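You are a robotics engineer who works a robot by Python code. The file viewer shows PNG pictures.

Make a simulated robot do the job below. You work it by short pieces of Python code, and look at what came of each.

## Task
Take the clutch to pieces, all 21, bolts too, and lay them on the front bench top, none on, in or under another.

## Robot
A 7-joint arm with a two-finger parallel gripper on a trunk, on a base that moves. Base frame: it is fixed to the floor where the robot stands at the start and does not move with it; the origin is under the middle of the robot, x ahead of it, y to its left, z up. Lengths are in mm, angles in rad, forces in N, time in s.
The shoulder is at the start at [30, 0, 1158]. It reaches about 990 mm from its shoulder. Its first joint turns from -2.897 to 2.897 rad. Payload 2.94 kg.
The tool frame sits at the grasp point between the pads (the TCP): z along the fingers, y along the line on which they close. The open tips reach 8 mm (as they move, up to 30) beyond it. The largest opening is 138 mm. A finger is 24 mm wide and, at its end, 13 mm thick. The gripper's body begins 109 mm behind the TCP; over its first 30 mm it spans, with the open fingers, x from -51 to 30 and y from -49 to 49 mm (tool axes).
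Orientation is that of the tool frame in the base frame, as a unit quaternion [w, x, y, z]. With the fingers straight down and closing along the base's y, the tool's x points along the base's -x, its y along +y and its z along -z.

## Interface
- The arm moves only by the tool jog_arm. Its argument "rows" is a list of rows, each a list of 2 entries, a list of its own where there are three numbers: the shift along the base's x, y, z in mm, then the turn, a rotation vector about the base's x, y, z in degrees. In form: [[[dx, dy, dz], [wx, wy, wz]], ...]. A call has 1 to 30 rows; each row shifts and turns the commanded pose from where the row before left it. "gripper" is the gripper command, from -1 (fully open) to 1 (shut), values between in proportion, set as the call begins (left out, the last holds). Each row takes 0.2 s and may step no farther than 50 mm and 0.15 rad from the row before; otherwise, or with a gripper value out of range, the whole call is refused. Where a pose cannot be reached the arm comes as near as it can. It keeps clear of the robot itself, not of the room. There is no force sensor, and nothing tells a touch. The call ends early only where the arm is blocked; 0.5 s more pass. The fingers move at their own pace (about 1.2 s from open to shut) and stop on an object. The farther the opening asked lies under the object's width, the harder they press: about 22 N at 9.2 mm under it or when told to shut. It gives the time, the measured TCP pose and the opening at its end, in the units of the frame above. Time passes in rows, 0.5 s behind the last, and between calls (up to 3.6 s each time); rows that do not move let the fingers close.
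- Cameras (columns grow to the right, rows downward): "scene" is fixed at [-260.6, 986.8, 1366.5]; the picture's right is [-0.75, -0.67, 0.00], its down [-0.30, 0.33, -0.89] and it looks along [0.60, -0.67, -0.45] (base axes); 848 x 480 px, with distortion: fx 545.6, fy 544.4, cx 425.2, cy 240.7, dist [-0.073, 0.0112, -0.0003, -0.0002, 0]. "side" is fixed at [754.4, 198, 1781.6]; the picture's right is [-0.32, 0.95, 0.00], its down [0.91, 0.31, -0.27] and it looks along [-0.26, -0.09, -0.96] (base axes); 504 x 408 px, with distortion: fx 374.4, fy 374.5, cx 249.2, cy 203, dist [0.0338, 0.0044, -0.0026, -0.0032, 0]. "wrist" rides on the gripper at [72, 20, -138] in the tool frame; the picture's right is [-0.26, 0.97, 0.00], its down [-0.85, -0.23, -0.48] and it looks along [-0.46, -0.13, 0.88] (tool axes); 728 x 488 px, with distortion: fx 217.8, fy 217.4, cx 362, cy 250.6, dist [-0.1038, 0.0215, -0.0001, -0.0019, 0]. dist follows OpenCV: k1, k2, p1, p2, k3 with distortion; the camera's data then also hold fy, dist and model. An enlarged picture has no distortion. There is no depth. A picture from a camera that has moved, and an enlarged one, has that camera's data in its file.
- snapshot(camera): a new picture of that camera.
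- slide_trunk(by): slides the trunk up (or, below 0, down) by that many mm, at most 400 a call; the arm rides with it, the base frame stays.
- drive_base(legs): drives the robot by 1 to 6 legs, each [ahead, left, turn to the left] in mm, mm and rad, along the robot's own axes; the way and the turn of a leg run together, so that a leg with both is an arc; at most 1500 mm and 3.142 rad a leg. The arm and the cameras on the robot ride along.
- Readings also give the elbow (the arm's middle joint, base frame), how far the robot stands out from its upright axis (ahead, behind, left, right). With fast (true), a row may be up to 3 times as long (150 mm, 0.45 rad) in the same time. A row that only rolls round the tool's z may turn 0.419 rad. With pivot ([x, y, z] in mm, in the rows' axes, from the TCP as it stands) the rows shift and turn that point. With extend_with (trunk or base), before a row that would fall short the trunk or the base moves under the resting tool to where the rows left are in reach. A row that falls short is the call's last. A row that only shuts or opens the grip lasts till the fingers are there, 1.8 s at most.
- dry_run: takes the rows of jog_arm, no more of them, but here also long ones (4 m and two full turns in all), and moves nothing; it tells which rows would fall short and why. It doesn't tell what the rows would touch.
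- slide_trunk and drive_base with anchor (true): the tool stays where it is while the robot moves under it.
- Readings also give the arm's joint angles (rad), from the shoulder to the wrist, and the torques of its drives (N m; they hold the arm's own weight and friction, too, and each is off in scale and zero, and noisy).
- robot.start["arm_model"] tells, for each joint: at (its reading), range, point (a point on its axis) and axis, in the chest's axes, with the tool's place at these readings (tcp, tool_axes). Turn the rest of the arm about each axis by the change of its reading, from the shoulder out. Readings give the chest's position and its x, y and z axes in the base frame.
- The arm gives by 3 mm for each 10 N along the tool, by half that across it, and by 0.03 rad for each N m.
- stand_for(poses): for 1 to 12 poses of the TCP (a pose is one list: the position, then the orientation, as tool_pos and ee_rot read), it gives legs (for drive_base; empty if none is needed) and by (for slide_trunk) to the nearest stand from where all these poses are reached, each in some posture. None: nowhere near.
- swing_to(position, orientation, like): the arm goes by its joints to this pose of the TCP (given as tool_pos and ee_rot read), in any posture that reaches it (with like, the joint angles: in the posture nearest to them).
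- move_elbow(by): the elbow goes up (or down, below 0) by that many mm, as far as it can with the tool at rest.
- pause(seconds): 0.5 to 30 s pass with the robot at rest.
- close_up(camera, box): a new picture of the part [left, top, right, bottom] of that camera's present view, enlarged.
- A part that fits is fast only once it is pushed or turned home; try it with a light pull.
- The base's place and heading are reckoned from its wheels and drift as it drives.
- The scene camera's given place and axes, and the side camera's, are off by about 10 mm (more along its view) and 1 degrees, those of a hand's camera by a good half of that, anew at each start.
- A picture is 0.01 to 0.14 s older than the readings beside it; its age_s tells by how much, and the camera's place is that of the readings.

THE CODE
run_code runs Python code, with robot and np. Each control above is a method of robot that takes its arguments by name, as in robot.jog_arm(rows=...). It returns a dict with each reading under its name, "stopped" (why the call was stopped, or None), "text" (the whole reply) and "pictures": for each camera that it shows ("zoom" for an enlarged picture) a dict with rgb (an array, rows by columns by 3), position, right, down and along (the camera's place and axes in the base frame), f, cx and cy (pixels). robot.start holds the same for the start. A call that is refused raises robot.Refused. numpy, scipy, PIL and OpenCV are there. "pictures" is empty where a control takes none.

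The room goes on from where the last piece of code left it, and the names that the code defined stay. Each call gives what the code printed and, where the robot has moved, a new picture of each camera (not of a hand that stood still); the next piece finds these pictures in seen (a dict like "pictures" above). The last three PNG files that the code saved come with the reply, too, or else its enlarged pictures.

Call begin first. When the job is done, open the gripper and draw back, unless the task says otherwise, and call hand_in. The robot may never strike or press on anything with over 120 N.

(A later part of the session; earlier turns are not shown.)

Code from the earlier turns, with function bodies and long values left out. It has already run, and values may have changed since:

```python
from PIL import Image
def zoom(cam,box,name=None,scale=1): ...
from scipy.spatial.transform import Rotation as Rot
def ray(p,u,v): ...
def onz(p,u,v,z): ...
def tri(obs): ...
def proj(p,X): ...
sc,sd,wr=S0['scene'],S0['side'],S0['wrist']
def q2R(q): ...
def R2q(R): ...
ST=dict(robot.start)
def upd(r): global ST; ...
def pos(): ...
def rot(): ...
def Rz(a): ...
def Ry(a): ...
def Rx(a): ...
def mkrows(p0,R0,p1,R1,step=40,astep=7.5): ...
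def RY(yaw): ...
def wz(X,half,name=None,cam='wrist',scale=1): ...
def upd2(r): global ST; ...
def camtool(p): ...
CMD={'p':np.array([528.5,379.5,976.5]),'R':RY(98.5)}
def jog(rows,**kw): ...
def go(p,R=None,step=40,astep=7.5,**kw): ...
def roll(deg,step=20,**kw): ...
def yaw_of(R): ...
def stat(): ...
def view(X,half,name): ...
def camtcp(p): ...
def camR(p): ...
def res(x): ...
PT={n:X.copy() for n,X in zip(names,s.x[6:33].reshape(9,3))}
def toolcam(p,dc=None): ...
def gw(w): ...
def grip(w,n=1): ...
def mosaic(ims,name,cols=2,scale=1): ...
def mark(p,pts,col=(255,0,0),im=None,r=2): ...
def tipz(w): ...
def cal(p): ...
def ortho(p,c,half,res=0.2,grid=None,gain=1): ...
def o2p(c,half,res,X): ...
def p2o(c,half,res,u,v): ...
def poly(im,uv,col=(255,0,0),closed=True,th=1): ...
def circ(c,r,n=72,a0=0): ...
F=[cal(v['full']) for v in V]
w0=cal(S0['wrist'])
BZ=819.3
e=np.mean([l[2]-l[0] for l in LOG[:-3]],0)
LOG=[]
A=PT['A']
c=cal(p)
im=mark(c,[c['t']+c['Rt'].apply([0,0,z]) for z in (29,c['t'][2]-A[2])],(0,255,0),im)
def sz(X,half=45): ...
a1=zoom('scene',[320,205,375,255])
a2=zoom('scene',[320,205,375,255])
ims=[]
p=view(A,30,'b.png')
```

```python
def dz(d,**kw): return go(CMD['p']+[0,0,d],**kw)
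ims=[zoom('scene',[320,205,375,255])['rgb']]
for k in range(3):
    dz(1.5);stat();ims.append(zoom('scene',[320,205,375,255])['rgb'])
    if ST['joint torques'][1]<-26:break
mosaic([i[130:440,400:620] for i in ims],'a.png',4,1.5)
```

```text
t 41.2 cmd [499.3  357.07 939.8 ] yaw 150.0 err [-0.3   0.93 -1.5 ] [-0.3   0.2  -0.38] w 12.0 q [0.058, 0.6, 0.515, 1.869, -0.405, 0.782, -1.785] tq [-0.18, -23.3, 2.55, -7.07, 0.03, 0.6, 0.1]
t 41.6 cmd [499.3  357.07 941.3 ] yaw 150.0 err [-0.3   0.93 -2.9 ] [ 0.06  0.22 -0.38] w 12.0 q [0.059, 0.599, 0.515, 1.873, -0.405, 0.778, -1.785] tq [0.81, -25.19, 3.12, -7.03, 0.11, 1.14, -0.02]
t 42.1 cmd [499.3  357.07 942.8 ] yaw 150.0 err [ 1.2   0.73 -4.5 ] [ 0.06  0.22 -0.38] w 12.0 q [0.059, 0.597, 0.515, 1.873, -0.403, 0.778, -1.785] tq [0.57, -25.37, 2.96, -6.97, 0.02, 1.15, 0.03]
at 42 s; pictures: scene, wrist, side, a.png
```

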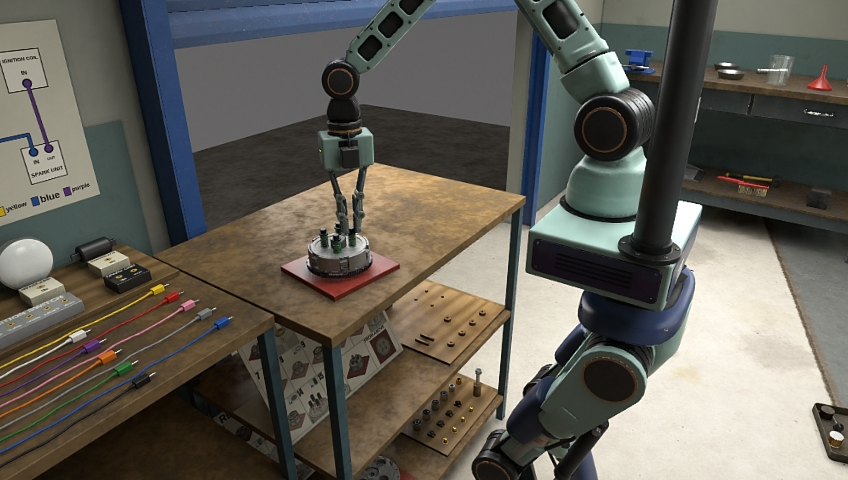

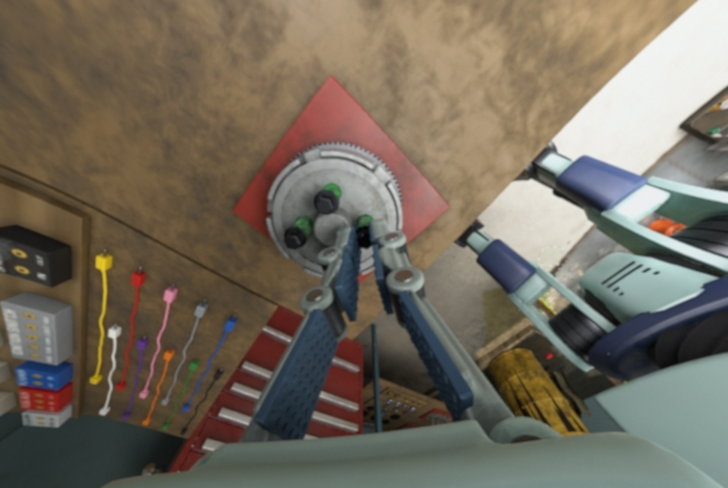

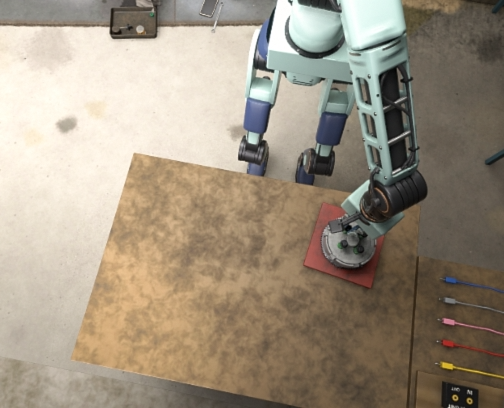

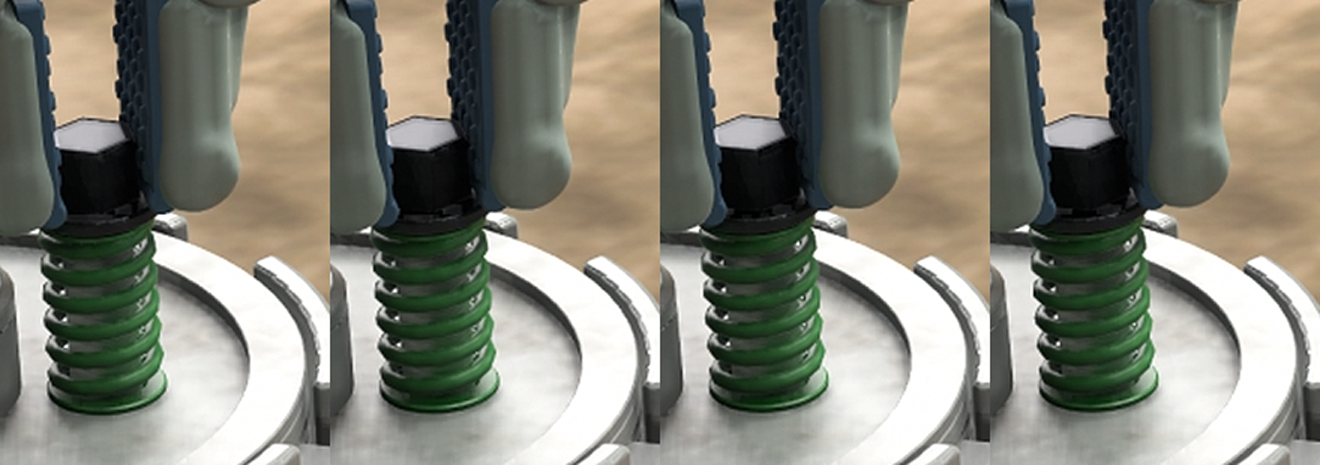

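```python
def rollz(deg,d,step=15,**kw):
    n=max(1,int(np.ceil(abs(deg)/step)))
    return jog([[[0,0,d/n],[0,0,deg/n]]]*n,**kw)
def pulltest(d=3):
    t0=ST['joint torques'][1];z0=pos()[2]
    dz(d);t1=ST['joint torques'][1];z1=pos()[2]
    print('pull: tq',t0,t1,'z',z0,z1,'w',ST['width'])
    return t1,z1-z0
dz(-4);grip(22);rollz(-300,0,step=22);stat()
im0=zoom('scene',[320,205,375,255])['rgb']
grip(0);stat();rollz(300,0.8,step=18);stat()
pulltest()
im1=zoom('scene',[320,205,375,255])['rgb']
mosaic([im0,im1],'a.png',1)
```

```text
t 47.4 cmd [499.3  357.07 938.8 ] yaw -150.0 err [ 0.8  -0.47 -0.6 ] [-0.22 -0.06 -0.57] w 22.2 q [-0.918, 0.672, -0.74, 1.873, 0.597, 0.833, 2.649] tq [-0.06, -18.44, -3.77, -5.53, -0.02, -0.14, 0.05]
t 47.9 cmd [499.3  357.07 938.8 ] yaw -150.0 err [ 0.5  -0.67 -1.4 ] [ 0.    0.   -0.09] w 12.0 q [-0.915, 0.672, -0.735, 1.874, 0.599, 0.831, 2.639] tq [0.39, -18.93, -3.99, -5.64, -0.2, -0.23, 0.02]
t 51.8 cmd [499.3  357.07 939.6 ] yaw 150.0 err [ 1.5  -0.37 -1.6 ] [ 0.2   0.3  -0.02] w 12.0 q [0.063, 0.602, 0.517, 1.869, -0.403, 0.778, -1.796] tq [-0.19, -20.33, 2.02, -5.81, -0.09, -0.2, 0.09]
pull: tq -20.33 -23.1 z 938.0 938.0 w 12.0
at 52 s; pictures: scene, wrist, side, a.png
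```

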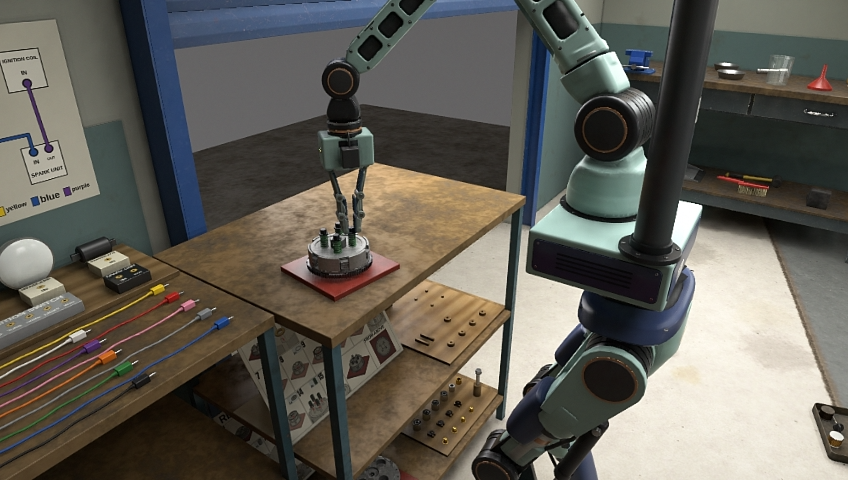

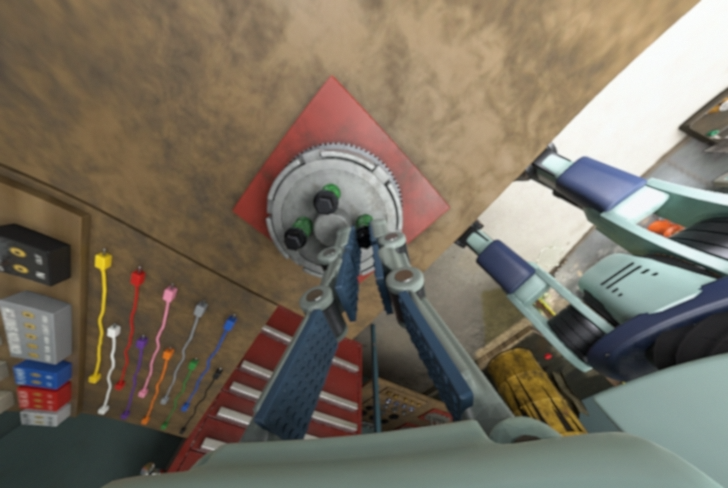

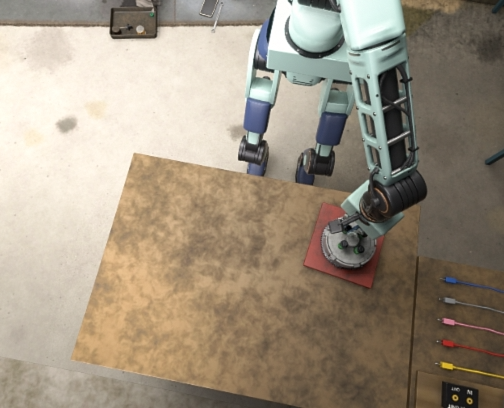

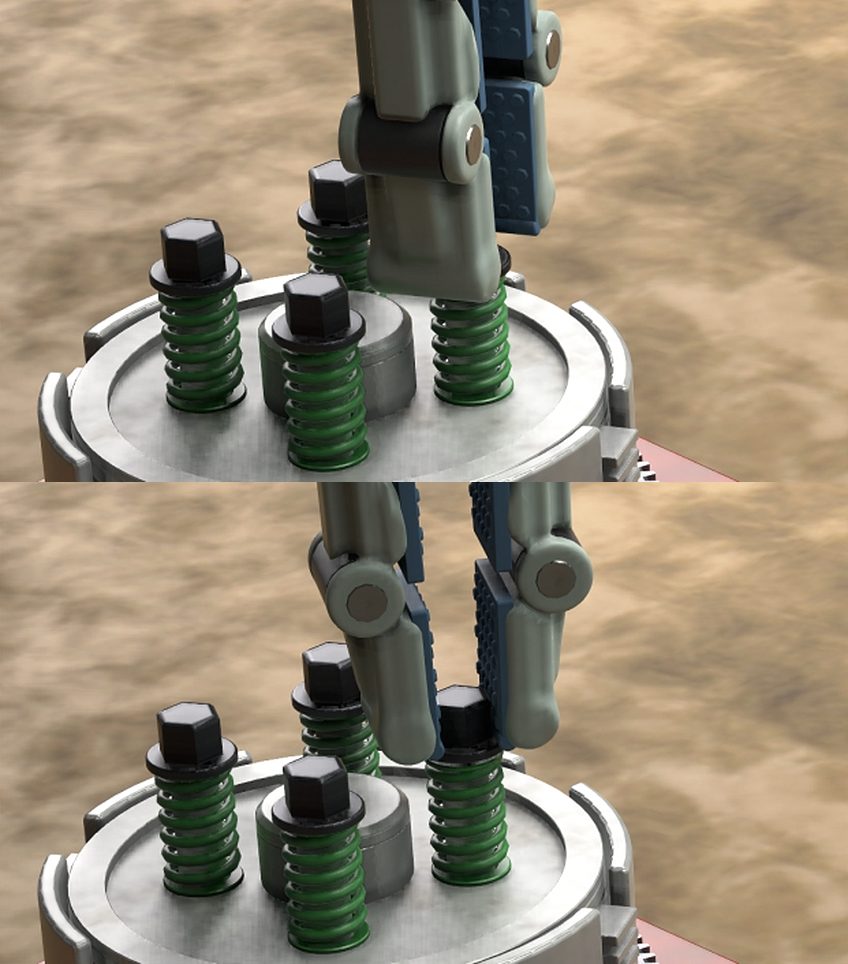

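```python
def stroke(back=-3):
    dz(back);grip(22);rollz(-300,0,step=22)
    grip(0);w=ST['width'];rollz(300,0.8,step=18)
    print('w',w,ST['width'],'z',CMD['p'][2],end=' ')
    return pulltest()
ims=[]
for k in range(3):
    t1,d=stroke()
    ims.append(zoom('scene',[320,205,375,255])['rgb'][130:440,400:620])
    if d>1.8 and t1>-22.5:break
mosaic(ims,'a.png',4,1.5);stat()
```

```text
w 12.0 12.0 z 940.3999999999985 pull: tq -17.47 -22.28 z 937.6 937.7 w 12.0
w 11.9 11.9 z 941.1999999999978 pull: tq -18.21 -21.09 z 939.6 940.2 w 11.9
w 12.1 12.1 z 941.999999999997 pull: tq -16.67 -20.24 z 940.4 940.5 w 12.1
t 80.1 cmd [499.3  357.07 945.  ] yaw 150.0 err [-0.6  -0.37 -4.5 ] [-0.11  0.03 -0.02] w 12.1 q [0.045, 0.59, 0.497, 1.871, -0.387, 0.78, -1.803] tq [0.02, -20.24, 2.33, -6.0, 0.11, 0.11, 0.12]
at 80 s; pictures: scene, wrist, side, a.png
```

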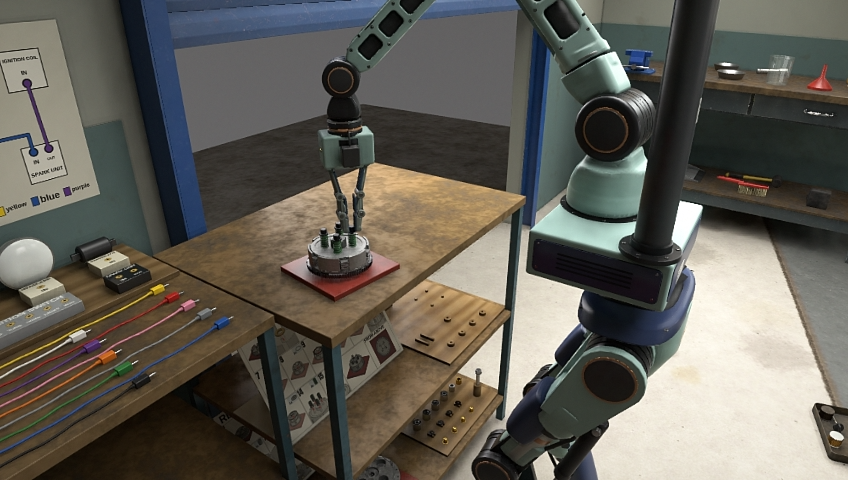

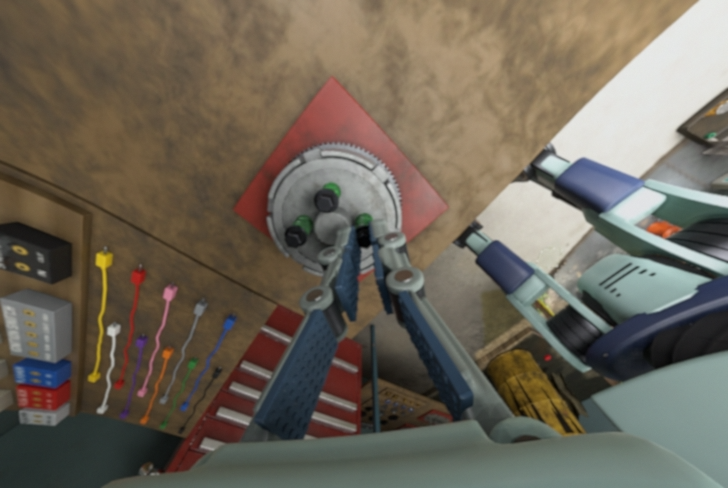

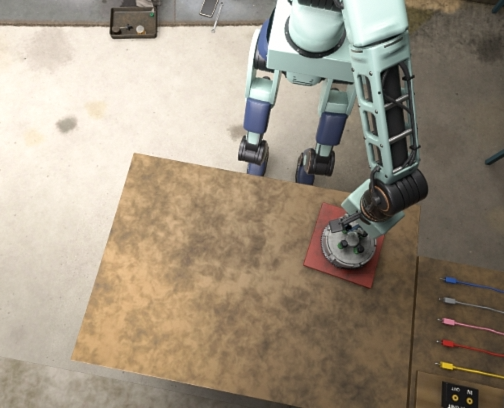

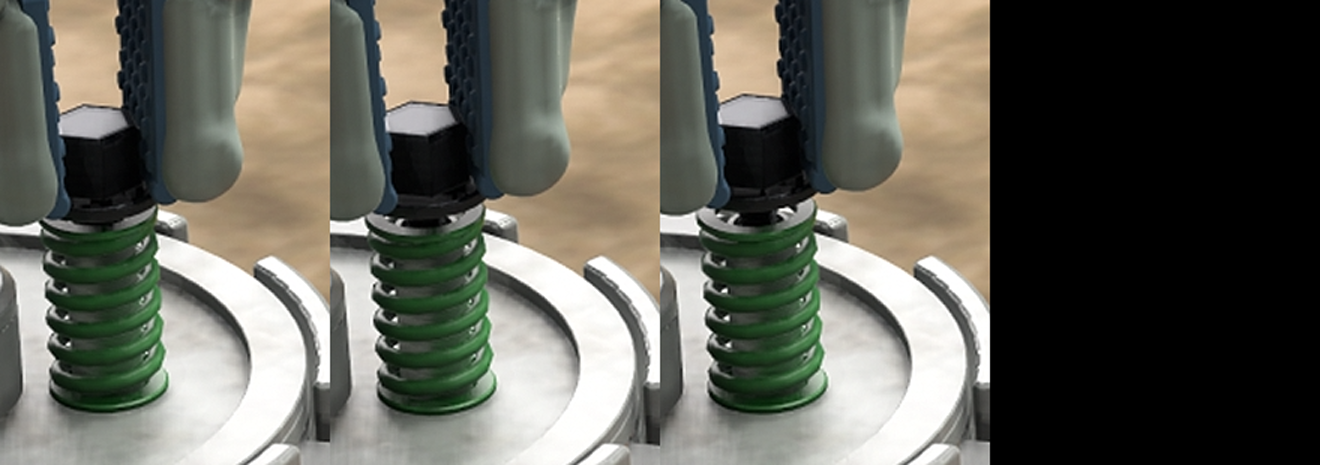

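```python
print(ST['text'])
grip(22);stat()
r=upd(robot.pause(seconds=1));stat()
dz(1);stat();print(ST['text'])
```

```text
t: 80.1
tool_pos: [498.7, 356.7, 940.5]
ee_rot: [0.001, 0.966, -0.259, 0.0]
width: 12.1
joint angles: [0.045, 0.59, 0.497, 1.871, -0.387, 0.78, -1.803]
joint torques: [0.02, -20.24, 2.33, -6.0, 0.11, 0.11, 0.12]
elbow: [306.8, 169.9, 1441.3]
joints allow a turn about the tool's z of: [5.934, -1.745]
trunk travel left (down, up): [-378.0, 76.0]
robot x, y, heading: [55.4, 125.2, 0.151]
stands out: [540.0, 283.0, 283.0, 283.0]
chest position: [54.9, 125.5, 1158.3]
chest axes: [[0.9883, 0.1527, -0.0001], [-0.1527, 0.9883, 0.0], [0.0001, 0.0, 1.0]]
t 80.7 cmd [499.3  357.07 945.  ] yaw 150.0 err [-0.6  -0.17 -4.5 ] [-0.11  0.03 -0.13] w 21.9 q [0.044, 0.59, 0.497, 1.871, -0.387, 0.78, -1.801] tq [0.15, -19.56, 2.03, -5.88, -0.01, -0.03, 0.12]
t 81.7 cmd [499.3  357.07 945.  ] yaw 150.0 err [-0.6  -0.37 -4.5 ] [-0.11  0.03 -0.13] w 21.9 q [0.044, 0.59, 0.496, 1.871, -0.387, 0.78, -1.801] tq [0.19, -19.5, 2.17, -6.09, -0.02, 0.03, 0.05]
t 82.3 cmd [499.3  357.07 946.  ] yaw 150.0 err [-0.5   0.43 -3.1 ] [-0.11  0.03 -0.13] w 21.9 q [0.045, 0.586, 0.497, 1.869, -0.386, 0.784, -1.803] tq [0.33, -19.82, 2.29, -6.2, 0.01, 0.13, 0.02]
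t: 82.3
tool_pos: [498.8, 357.5, 942.9]
ee_rot: [0.001, 0.966, -0.26, 0.0]
width: 21.9
joint angles: [0.045, 0.586, 0.497, 1.869, -0.386, 0.784, -1.803]
joint torques: [0.33, -19.82, 2.29, -6.2, 0.01, 0.13, 0.02]
elbow: [302.2, 174.4, 1443.3]
joints allow a turn about the tool's z of: [5.934, -1.745]
trunk travel left (down, up): [-378.0, 76.0]
robot x, y, heading: [55.4, 125.2, 0.151]
stands out: [540.0, 283.0, 283.0, 283.0]
chest position: [54.8, 125.5, 1158.4]
chest axes: [[0.9883, 0.1527, 0.0], [-0.1527, 0.9883, 0.0], [0.0, 0.0, 1.0]]
at 82 s; pictures: scene, wrist, side
```

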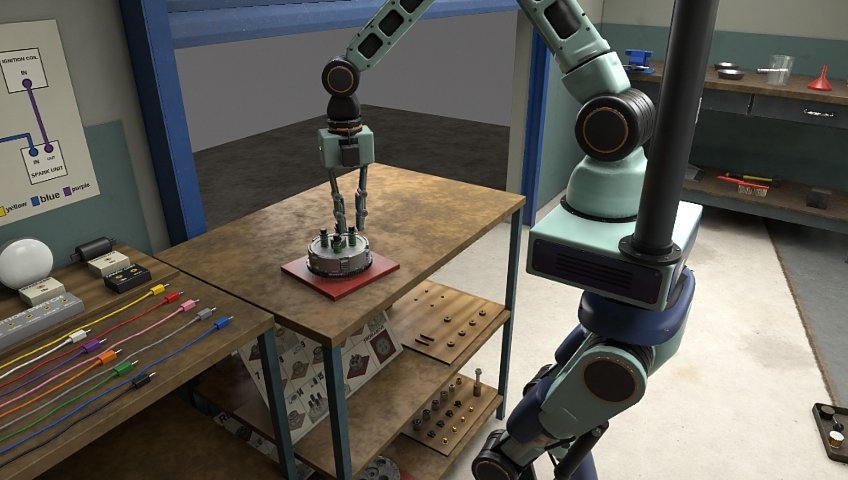

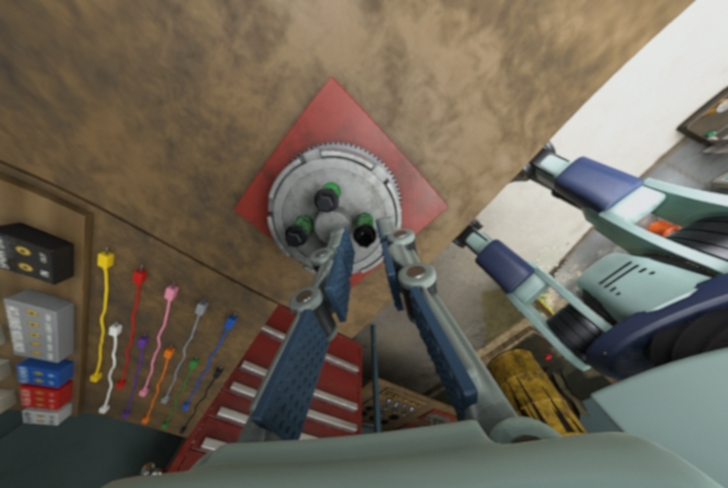

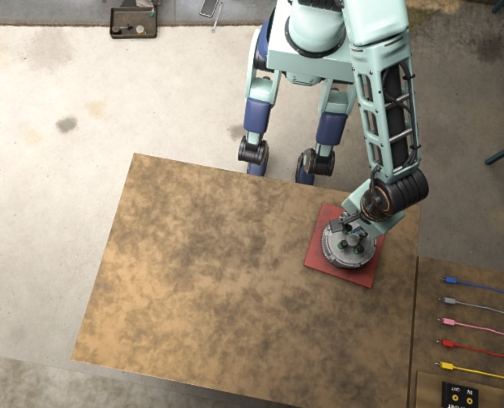

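```python
def meas():
    s=upd2(robot.snapshot(camera='wrist'))['pictures']['wrist'];c=cal(s)
    return 0.35*pos()+0.65*c['t']
def sync(gain=1.0,verbose=False):
    m=meas();e=m-CMD['p']
    if verbose:print('sync',e)
    CMD['p']=CMD['p']+gain*e
    return e
sync(verbose=True);go([A[0],A[1],942]);stat()
grip(0);stat()
im0=zoom('scene',[320,205,375,255])['rgb'][130:440,400:620]
pulltest();stat()
im1=zoom('scene',[320,205,375,255])['rgb'][130:440,400:620]
mosaic([im0,im1],'a.png',2,1.5)
```

```text
sync [-0.74 -0.15 -3.44]
t 82.8 cmd [499.3  357.07 942.  ] yaw 150.0 err [ 1.8  -1.57 -0.3 ] [-0.11  0.03 -0.13] w 21.9 q [0.047, 0.59, 0.497, 1.869, -0.387, 0.782, -1.805] tq [0.38, -19.28, 2.17, -6.19, -0.02, -0.01, 0.0]
t 83.5 cmd [499.3  357.07 942.  ] yaw 150.0 err [ 1.3   0.13 -1.4 ] [-0.11  0.03 -0.13] w 11.9 q [0.045, 0.592, 0.497, 1.866, -0.387, 0.784, -1.803] tq [-0.02, -20.12, 2.42, -6.32, 0.01, -0.28, 0.07]
pull: tq -20.12 -23.17 z 940.6 941.1 w 11.9
t 83.9 cmd [499.3  357.07 945.  ] yaw 150.0 err [ 1.5   0.43 -3.9 ] [-0.19  0.17 -0.02] w 11.9 q [0.047, 0.59, 0.497, 1.866, -0.386, 0.787, -1.805] tq [0.41, -23.17, 2.87, -7.59, 0.06, 0.5, -0.01]
at 84 s; pictures: scene, wrist, side, a.png
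```

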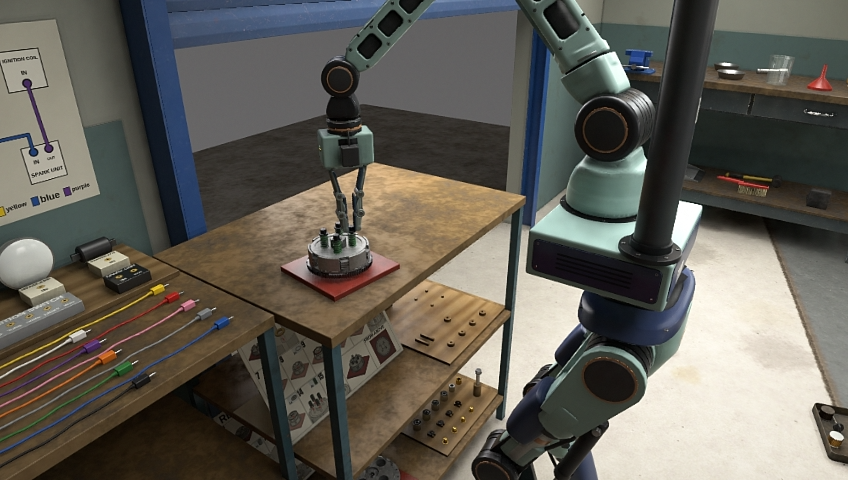

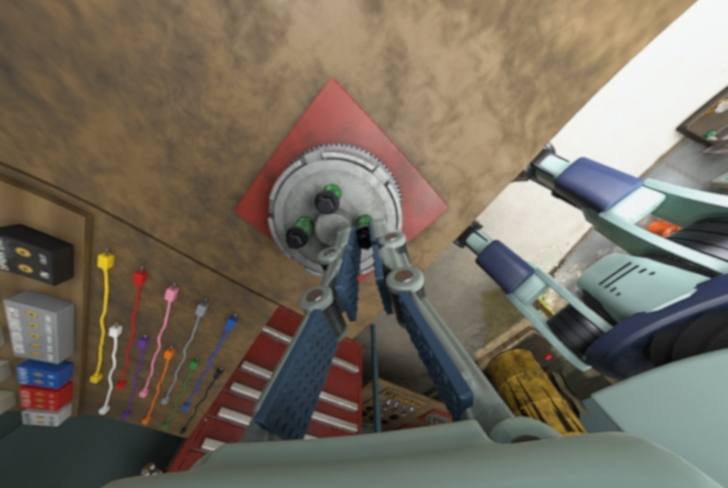

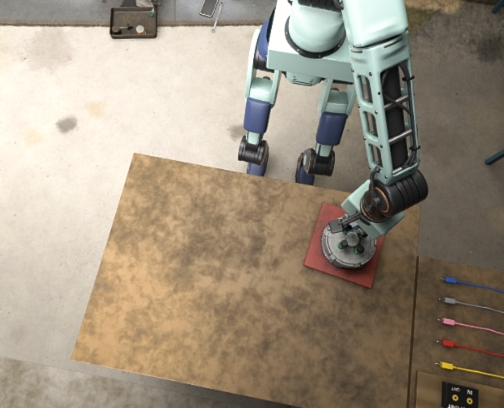

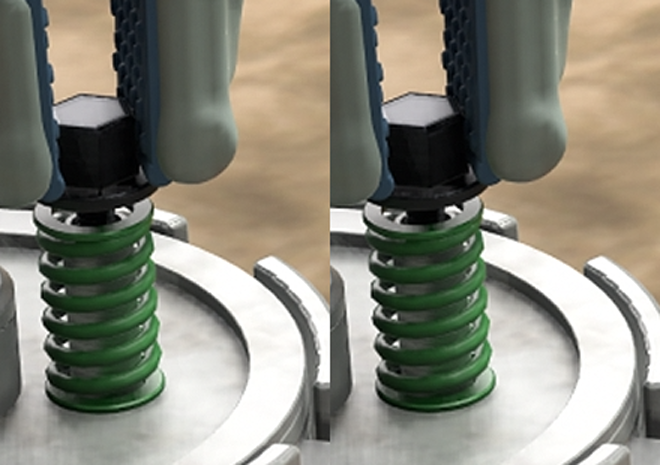

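```python
def stroke(P,n,y0=-150,turn=300):
    """n strokes done so far; starts with the fingers on or around the head"""
    if ST['width']<18:
        dz(-2);grip(22)
    sync()
    zt=938.6+0.83*n
    d=np.array([P[0],P[1],zt])-CMD['p'];dy=y0-CMD['yaw'];k=max(1,int(np.ceil(abs(dy)/22)))
    jog([[[0,0,0],[0,0,dy/k]]]*k) if abs(dy)>0.1 else None
    CMD['yaw']=y0
    sync(0.7);go([P[0],P[1],zt])
    grip(0);w=ST['width'];rollz(turn,0.83*turn/300,step=18);CMD['yaw']=y0+turn
    z0=meas()[2];t0=ST['joint torques'][1];dz(3.5);z1=meas()[2];t1=ST['joint torques'][1]
    print('n',n+1,'w',w,ST['width'],'z %.1f %.1f'%(z0,z1),'tq',t0,t1)
    return z1-z0>2.0 and t1>-22.3
CMD['yaw']=150
ims=[];nA=5
for k in range(4):
    free=stroke(A,nA);nA+=1
    ims.append(zoom('scene',[320,205,375,255])['rgb'][100:440,400:620])
    if free:break
mosaic(ims,'a.png',4,1.5);stat()
```

```text
n 6 w 12.1 12.1 z 943.4 944.0 tq -18.29 -23.41
n 7 w 11.8 11.8 z 943.5 948.6 tq -19.71 -20.26
t 103.8 cmd [499.3  357.07 947.91] yaw 150.0 err [ 0.9  -1.57  0.59] [-0.19  0.17 -0.02] w 11.8 q [0.066, 0.583, 0.522, 1.864, -0.393, 0.801, -1.801] tq [0.45, -20.26, 2.48, -6.52, 0.05, 0.16, 0.0]
at 104 s; pictures: scene, wrist, side, a.png
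```

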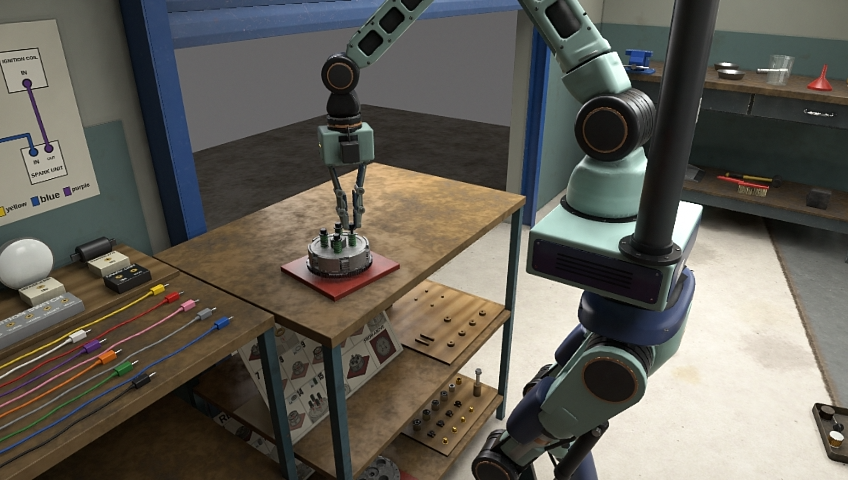

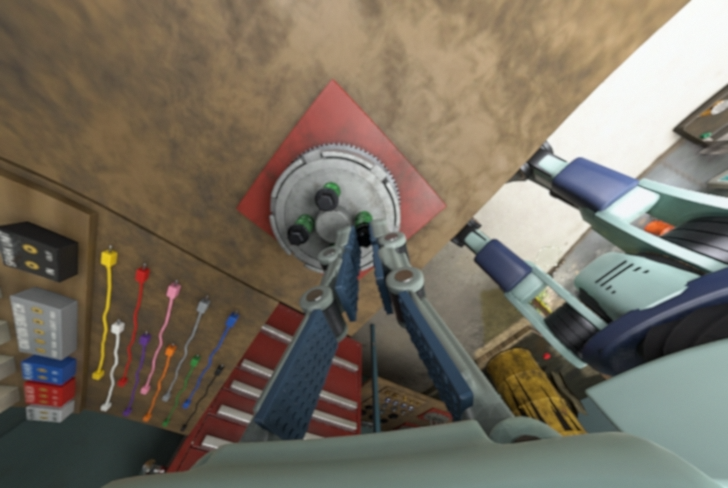

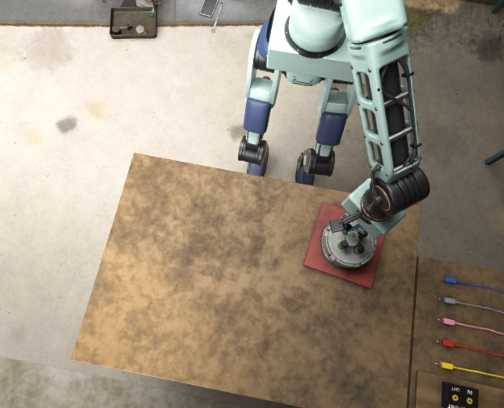

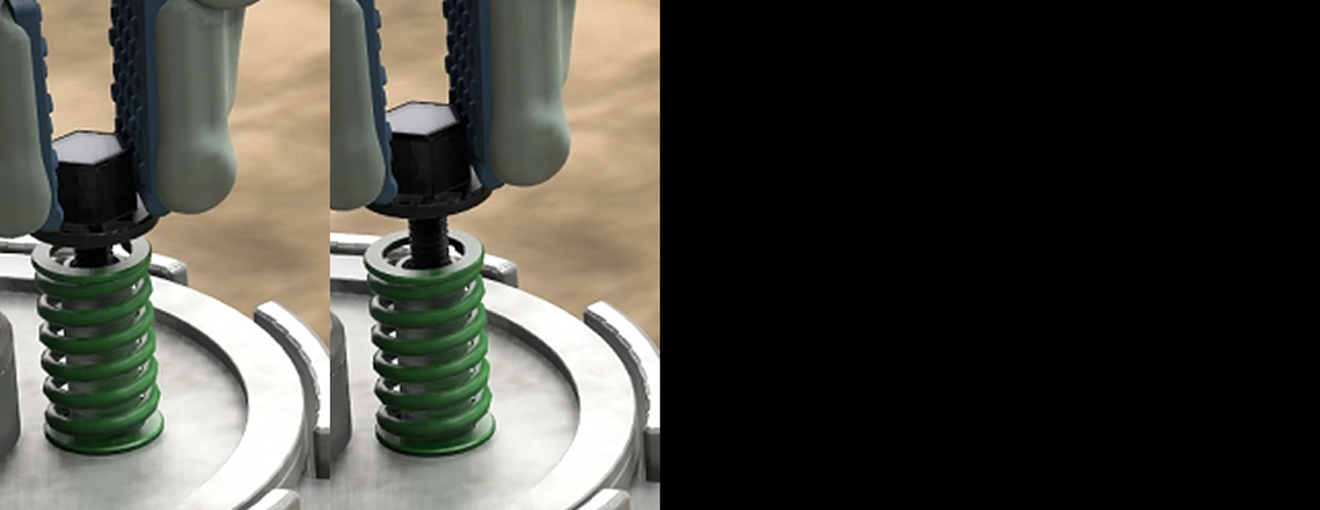

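```python
dz(10,step=4);stat();dz(30,step=10);stat()
a=zoom('scene',[315,185,385,255],'a.png')
```

```text
t 104.9 cmd [499.3  357.07 957.91] yaw 150.0 err [ 1.8  -0.37 -1.71] [-0.19  0.17 -0.02] w 11.8 q [0.073, 0.567, 0.532, 1.857, -0.382, 0.824, -1.81] tq [0.45, -19.82, 2.45, -6.47, 0.06, 0.17, 0.0]
t 105.9 cmd [499.3  357.07 987.91] yaw 150.0 err [ 0.6  -1.67 -1.71] [-0.27  0.31 -0.02] w 11.8 q [0.096, 0.517, 0.56, 1.838, -0.346, 0.888, -1.838] tq [0.66, -18.94, 2.06, -6.45, 0.06, 0.13, -0.01]
at 106 s; pictures: scene, wrist, side, a.png
```

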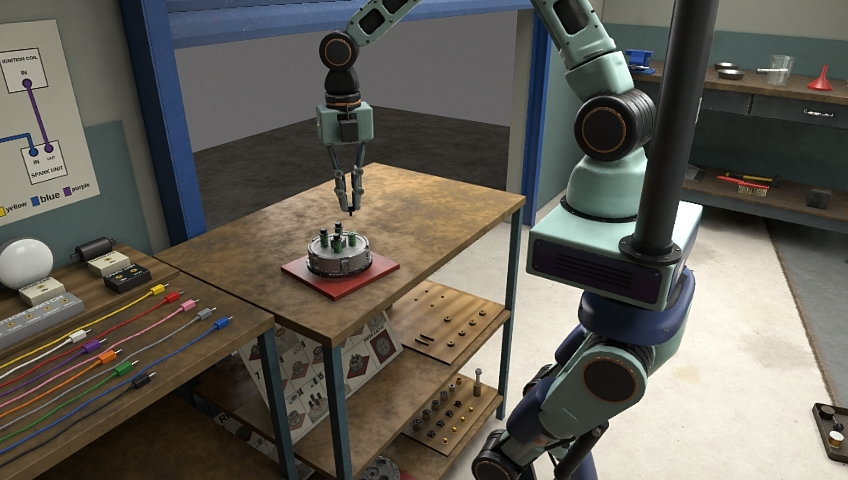

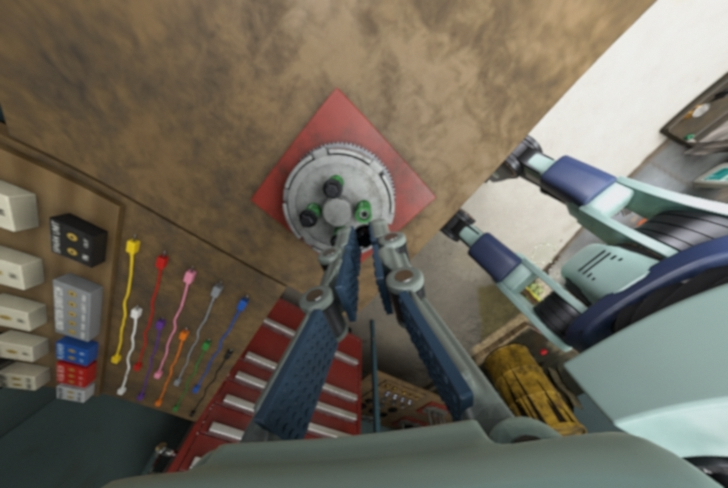

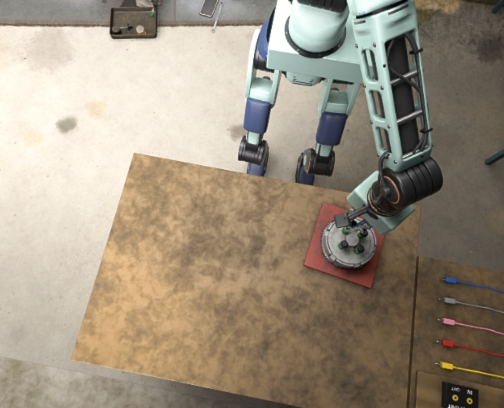

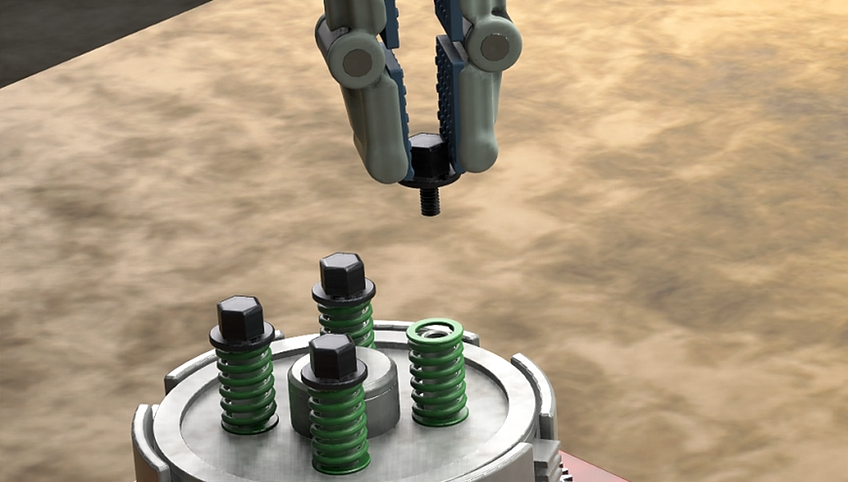

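```python
print(onz(w0,321,236,BZ),onz(w0,391,358,BZ),onz(w0,662,98,BZ))
print(onz(F[0],478,19,BZ),onz(F[0],0,191,BZ),onz(F[5],494,74,BZ))
print([onz(sd,u,v,BZ) for u,v in((134,153),(73,359),(420,205))])
O=np.array([466.,-245.]);TH=np.radians(8.4)
EU=np.array([np.cos(TH),np.sin(TH)]);EV=np.array([-np.sin(TH),np.cos(TH)])
def B(u,v,z=BZ): return np.r_[O+u*EU+v*EV,z]
def toB(X): return np.array([(np.array(X[:2])-O)@EU,(np.array(X[:2])-O)@EV])
print([toB(PT[n]) for n in('NR','NL','FL','FR','K')],toB([351.4,538.5]),toB([84,130]))
def tiltR(yaw,tilt):
    # tool z leans toward the tool's -x... camera side up
    R=RY(yaw);ay=R.as_matrix()[:,1]
    return Rot.from_rotvec(ay*np.radians(tilt))*R
Rb=tiltR(188.4,50);print(Rb.as_matrix())
tip=B(450,480,BZ+3);tcp=tip-Rb.apply([0,0,28+15])
print(tcp)
p1=np.r_[tcp[:2],960];
rows=[[[0,0,0],[0,0,19.2]]]*2+mkrows(CMD['p'],RY(188.4),p1,Rb)+mkrows(p1,Rb,tcp,Rb)
print(len(rows),robot.dry_run(rows=rows)['text'])
```

```text
[ 460.07 -236.09  819.3 ] [ 978.37 -165.52  819.3 ] [350.37 536.27 819.3 ]
[351.39 537.64 819.3 ] [ 466.3  -230.41  819.3 ] [351.72 538.64 819.3 ]
[array([ 463.25, -235.39,  819.3 ]), array([ 992.76, -158.91,  819.3 ]), array([357.04, 543.04, 819.3 ])]
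[array([ 44.67, 534.63]), array([ 68.91, 705.97]), array([240.7 , 680.57]), array([215.96, 508.63]), array([143.03, 607.41])] [  1.09 791.84] [-323.12  426.78]
[[ 0.64  0.15  0.76]
 [ 0.09 -0.99  0.11]
 [ 0.77  0.   -0.64]]
[808.47 290.78 849.94]
13 every row is in reach
at 106 s; pictures: scene, wrist, side
```

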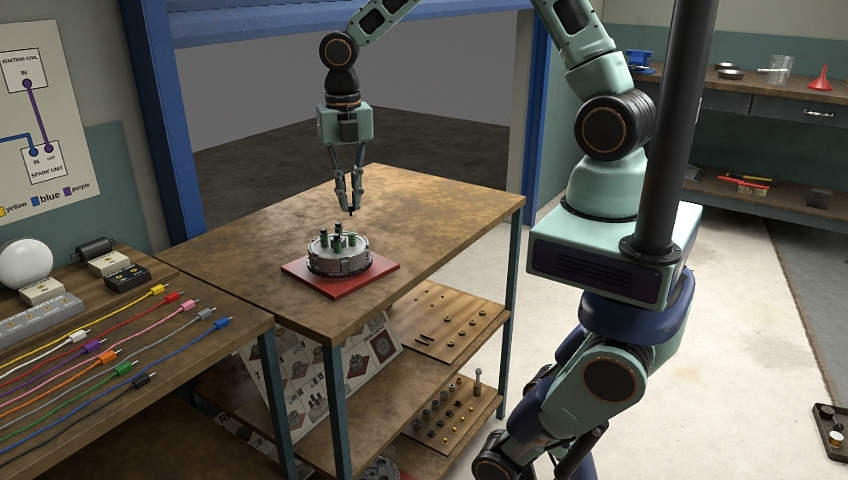

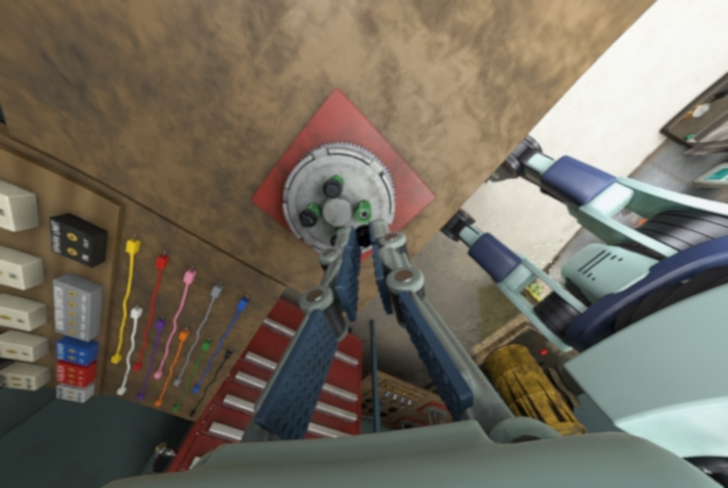

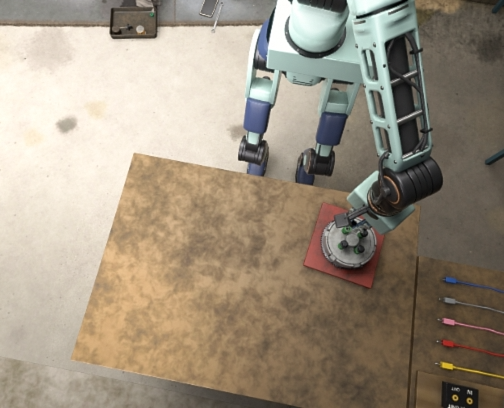

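```python
O=np.array([464.,-232.])
def setyaw(y,step=20):
    d=y-CMD['yaw']
    if abs(d)>0.01: rollz(d,0,step=step)
    CMD['yaw']=y
def touchdown(zmin,step=1.0,thr=1.3,verbose=True,j=1):
    """lower in small steps till joint 2 unloads"""
    base=[ST['joint torques'][j]]
    while CMD['p'][2]-step>=zmin-1e-6:
        dz(-step);t=ST['joint torques'][j]
        if verbose:print('  z %.1f meas %.1f tq %.2f'%(CMD['p'][2],pos()[2],t))
        if t-np.median(base)>thr:return True
        base.append(t)
    return False
def bolt_to(u,v):
    setyaw(188.4)
    tip=B(u,v,BZ+2.3);tcp=tip-Rb.apply([0,0,28+15.])
    go(np.r_[tcp[:2],960],Rb,step=35,astep=6);go(tcp+[0,0,20],step=30);sync(verbose=True);go(tcp+[0,0,4],step=8)
    print(touchdown(tcp[2]-2));return tip
tip=bolt_to(445,470);stat()
p=wz(tip,40,'a.png',cam='scene');p=view(tip,30,'b.png')
```

```text
sync [ 1.03 -0.66 -0.89]
  z 852.2 meas 852.7 tq -26.09
  z 851.2 meas 850.8 tq -25.28
  z 850.2 meas 850.6 tq -25.31
  z 849.2 meas 850.1 tq -25.06
  z 848.2 meas 848.9 tq -23.90
True
t 113.6 cmd [802.98 293.15 848.24] yaw -171.6 err [-0.28 -0.45  0.66] [-0.07 -0.21 -0.08] w 11.8 q [-0.604, 1.211, -0.726, 1.59, -0.518, -0.452, -1.967] tq [-0.14, -23.9, -5.87, -4.26, 0.4, -0.56, -0.01]
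at 114 s; pictures: scene, wrist, side, a.png, b.png
```

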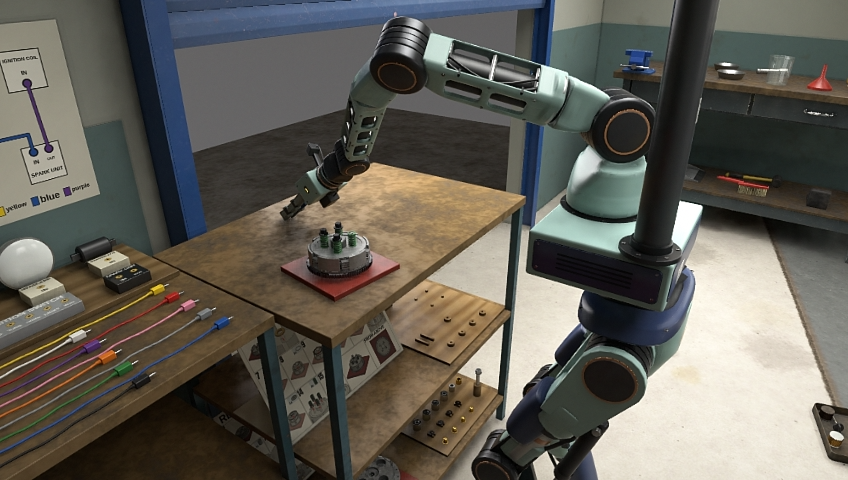

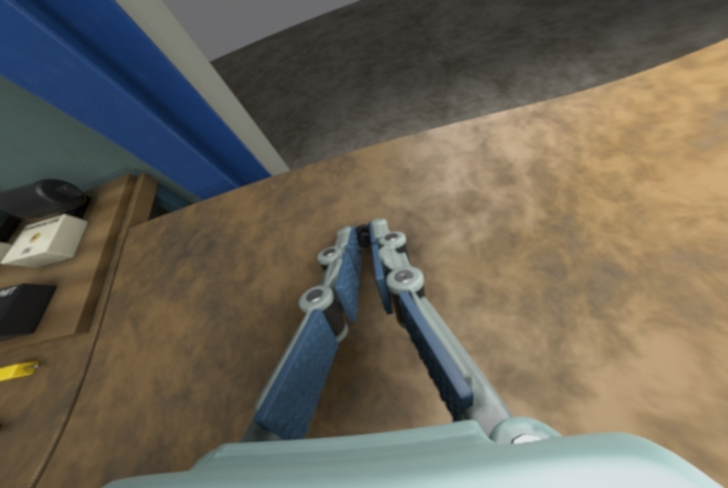

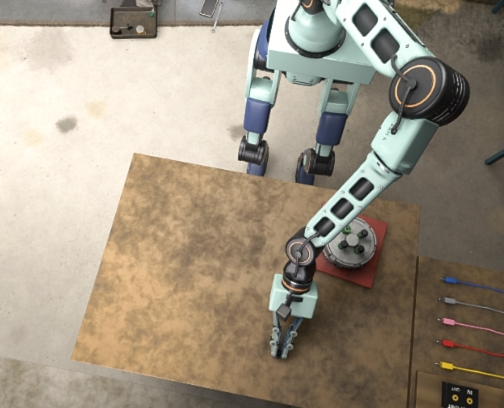

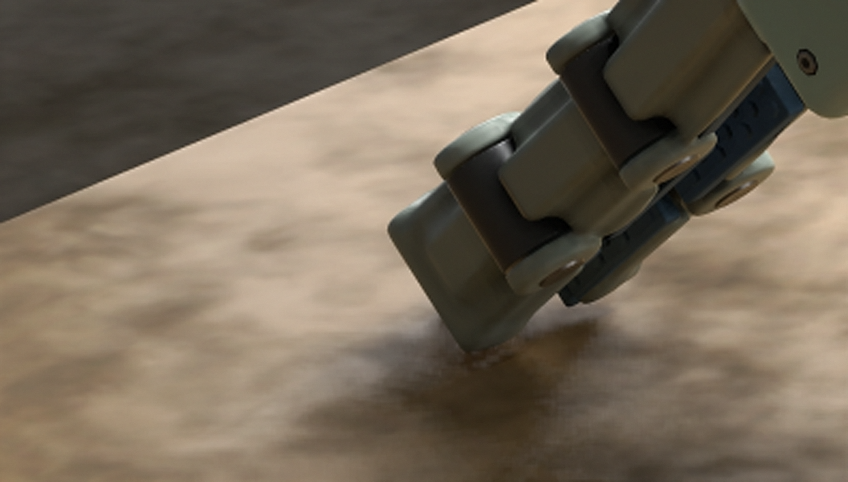

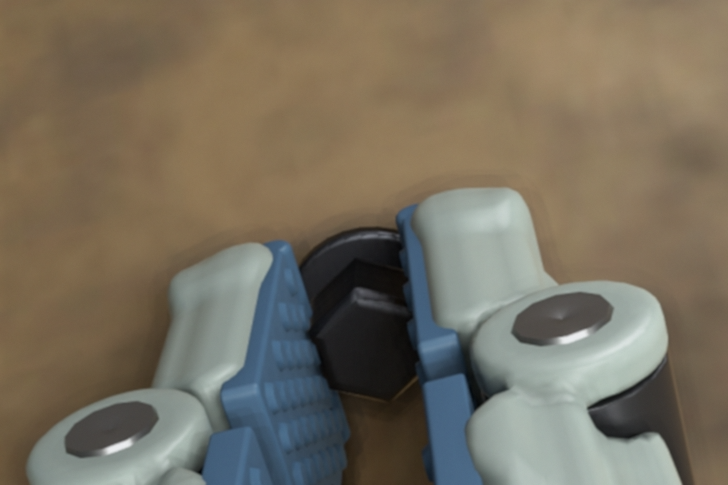

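```python
dz(0.5);grip(30);dz(40,step=15);stat()
p=wz(tip,40,'a.png',cam='scene');p=view(tip,40,'b.png')
```

```text
t 115.6 cmd [802.98 293.15 888.74] yaw -171.6 err [-1.28 -1.05 -0.54] [-0.01 -0.2   0.07] w 29.8 q [-0.6, 1.112, -0.717, 1.632, -0.604, -0.421, -1.95] tq [0.54, -25.21, -5.55, -5.33, 0.36, -0.53, 0.09]
at 116 s; pictures: scene, wrist, side, a.png, b.png
```

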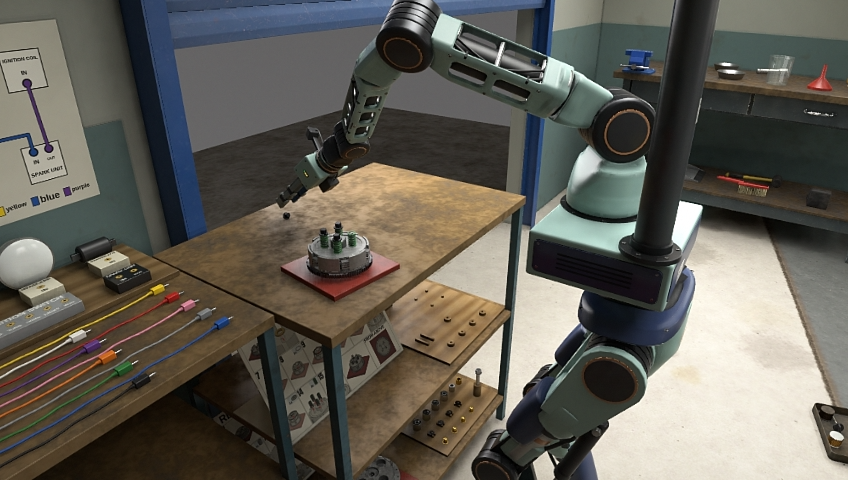

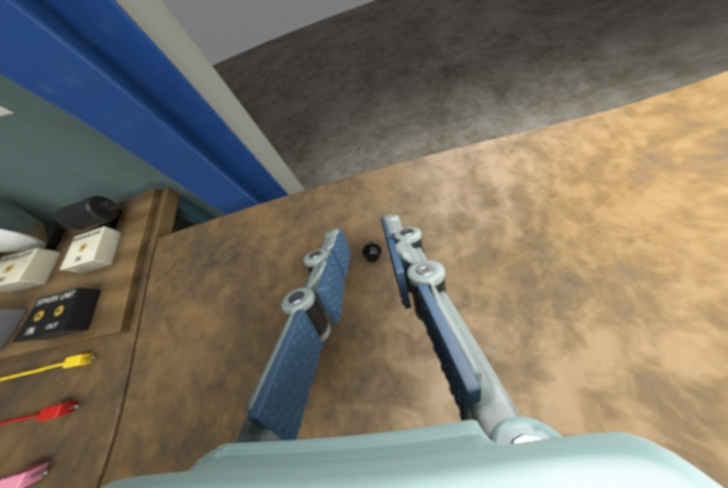

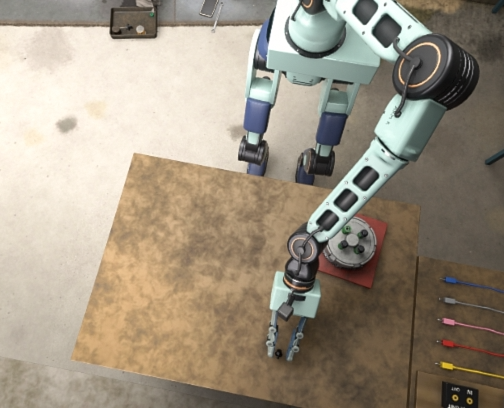

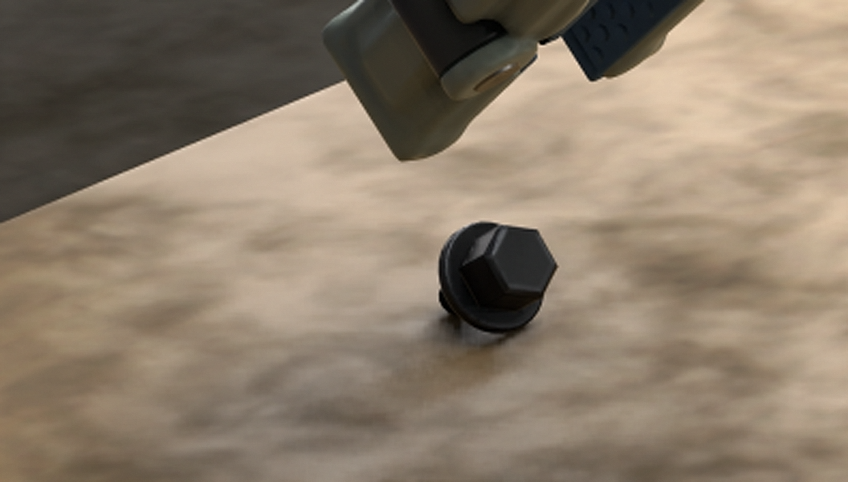

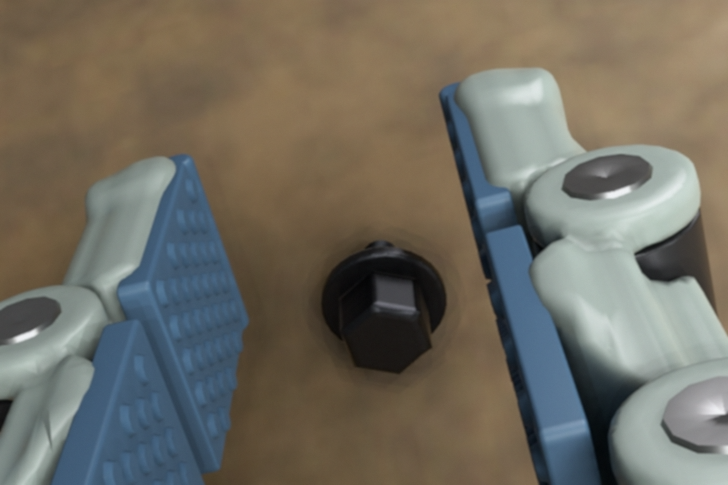

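```python
def back_from_tilt():
    go(np.r_[CMD['p'][:2],970],step=40)
    rows=mkrows(CMD['p'],CMD['R'],[540,377,995],RY(188.4),35,6)
    t=robot.dry_run(rows=rows)['text']
    assert 'every row' in t,t
    jog(rows,gripper=gw(22))
back_from_tilt();stat()
setyaw(90);go([519,400,975]);stat()
p1=cal(view(PT['K'],50,None))
setyaw(-90);go([519,354,975]);stat()
p2=cal(view(PT['K'],50,None))
ims=[]
for p in(p1,p2):
    for n in 'BCD':
        im=ortho(p,PT[n],13,0.1,gain=1.6);poly(im,o2p(PT[n],13,0.1,circ(PT[n],6.6,6,30)));ims.append(im)
mosaic(ims,'a.png',3)
```

```text
t 118.9 cmd [540. 377. 995.] yaw -171.6 err [-1.1  2.3 -0.5] [-0.23 -0.02  0.32] w 22.0 q [0.166, 0.66, 0.719, 1.66, -0.499, 1.014, -2.419] tq [0.27, -20.1, 3.29, -6.93, 0.05, 0.13, 0.0]
t 121.0 cmd [519. 400. 975.] yaw 90.0 err [ 1.2 -1.4 -0.4] [ 0.41 -0.08 -0.  ] w 22.0 q [-0.148, 0.583, 0.33, 1.707, -0.229, 0.887, -0.845] tq [0.47, -21.72, 1.86, -6.53, 0.08, 0.0, 0.0]
t 124.1 cmd [519. 354. 975.] yaw -90.0 err [-1.4  0.3 -0.3] [-0.   -0.    0.16] w 22.0 q [-0.632, 0.539, -0.4, 1.799, 0.271, 0.853, 1.826] tq [-0.02, -19.48, -2.07, -6.86, -0.08, 0.12, 0.09]
at 124 s; pictures: scene, wrist, side, a.png
```

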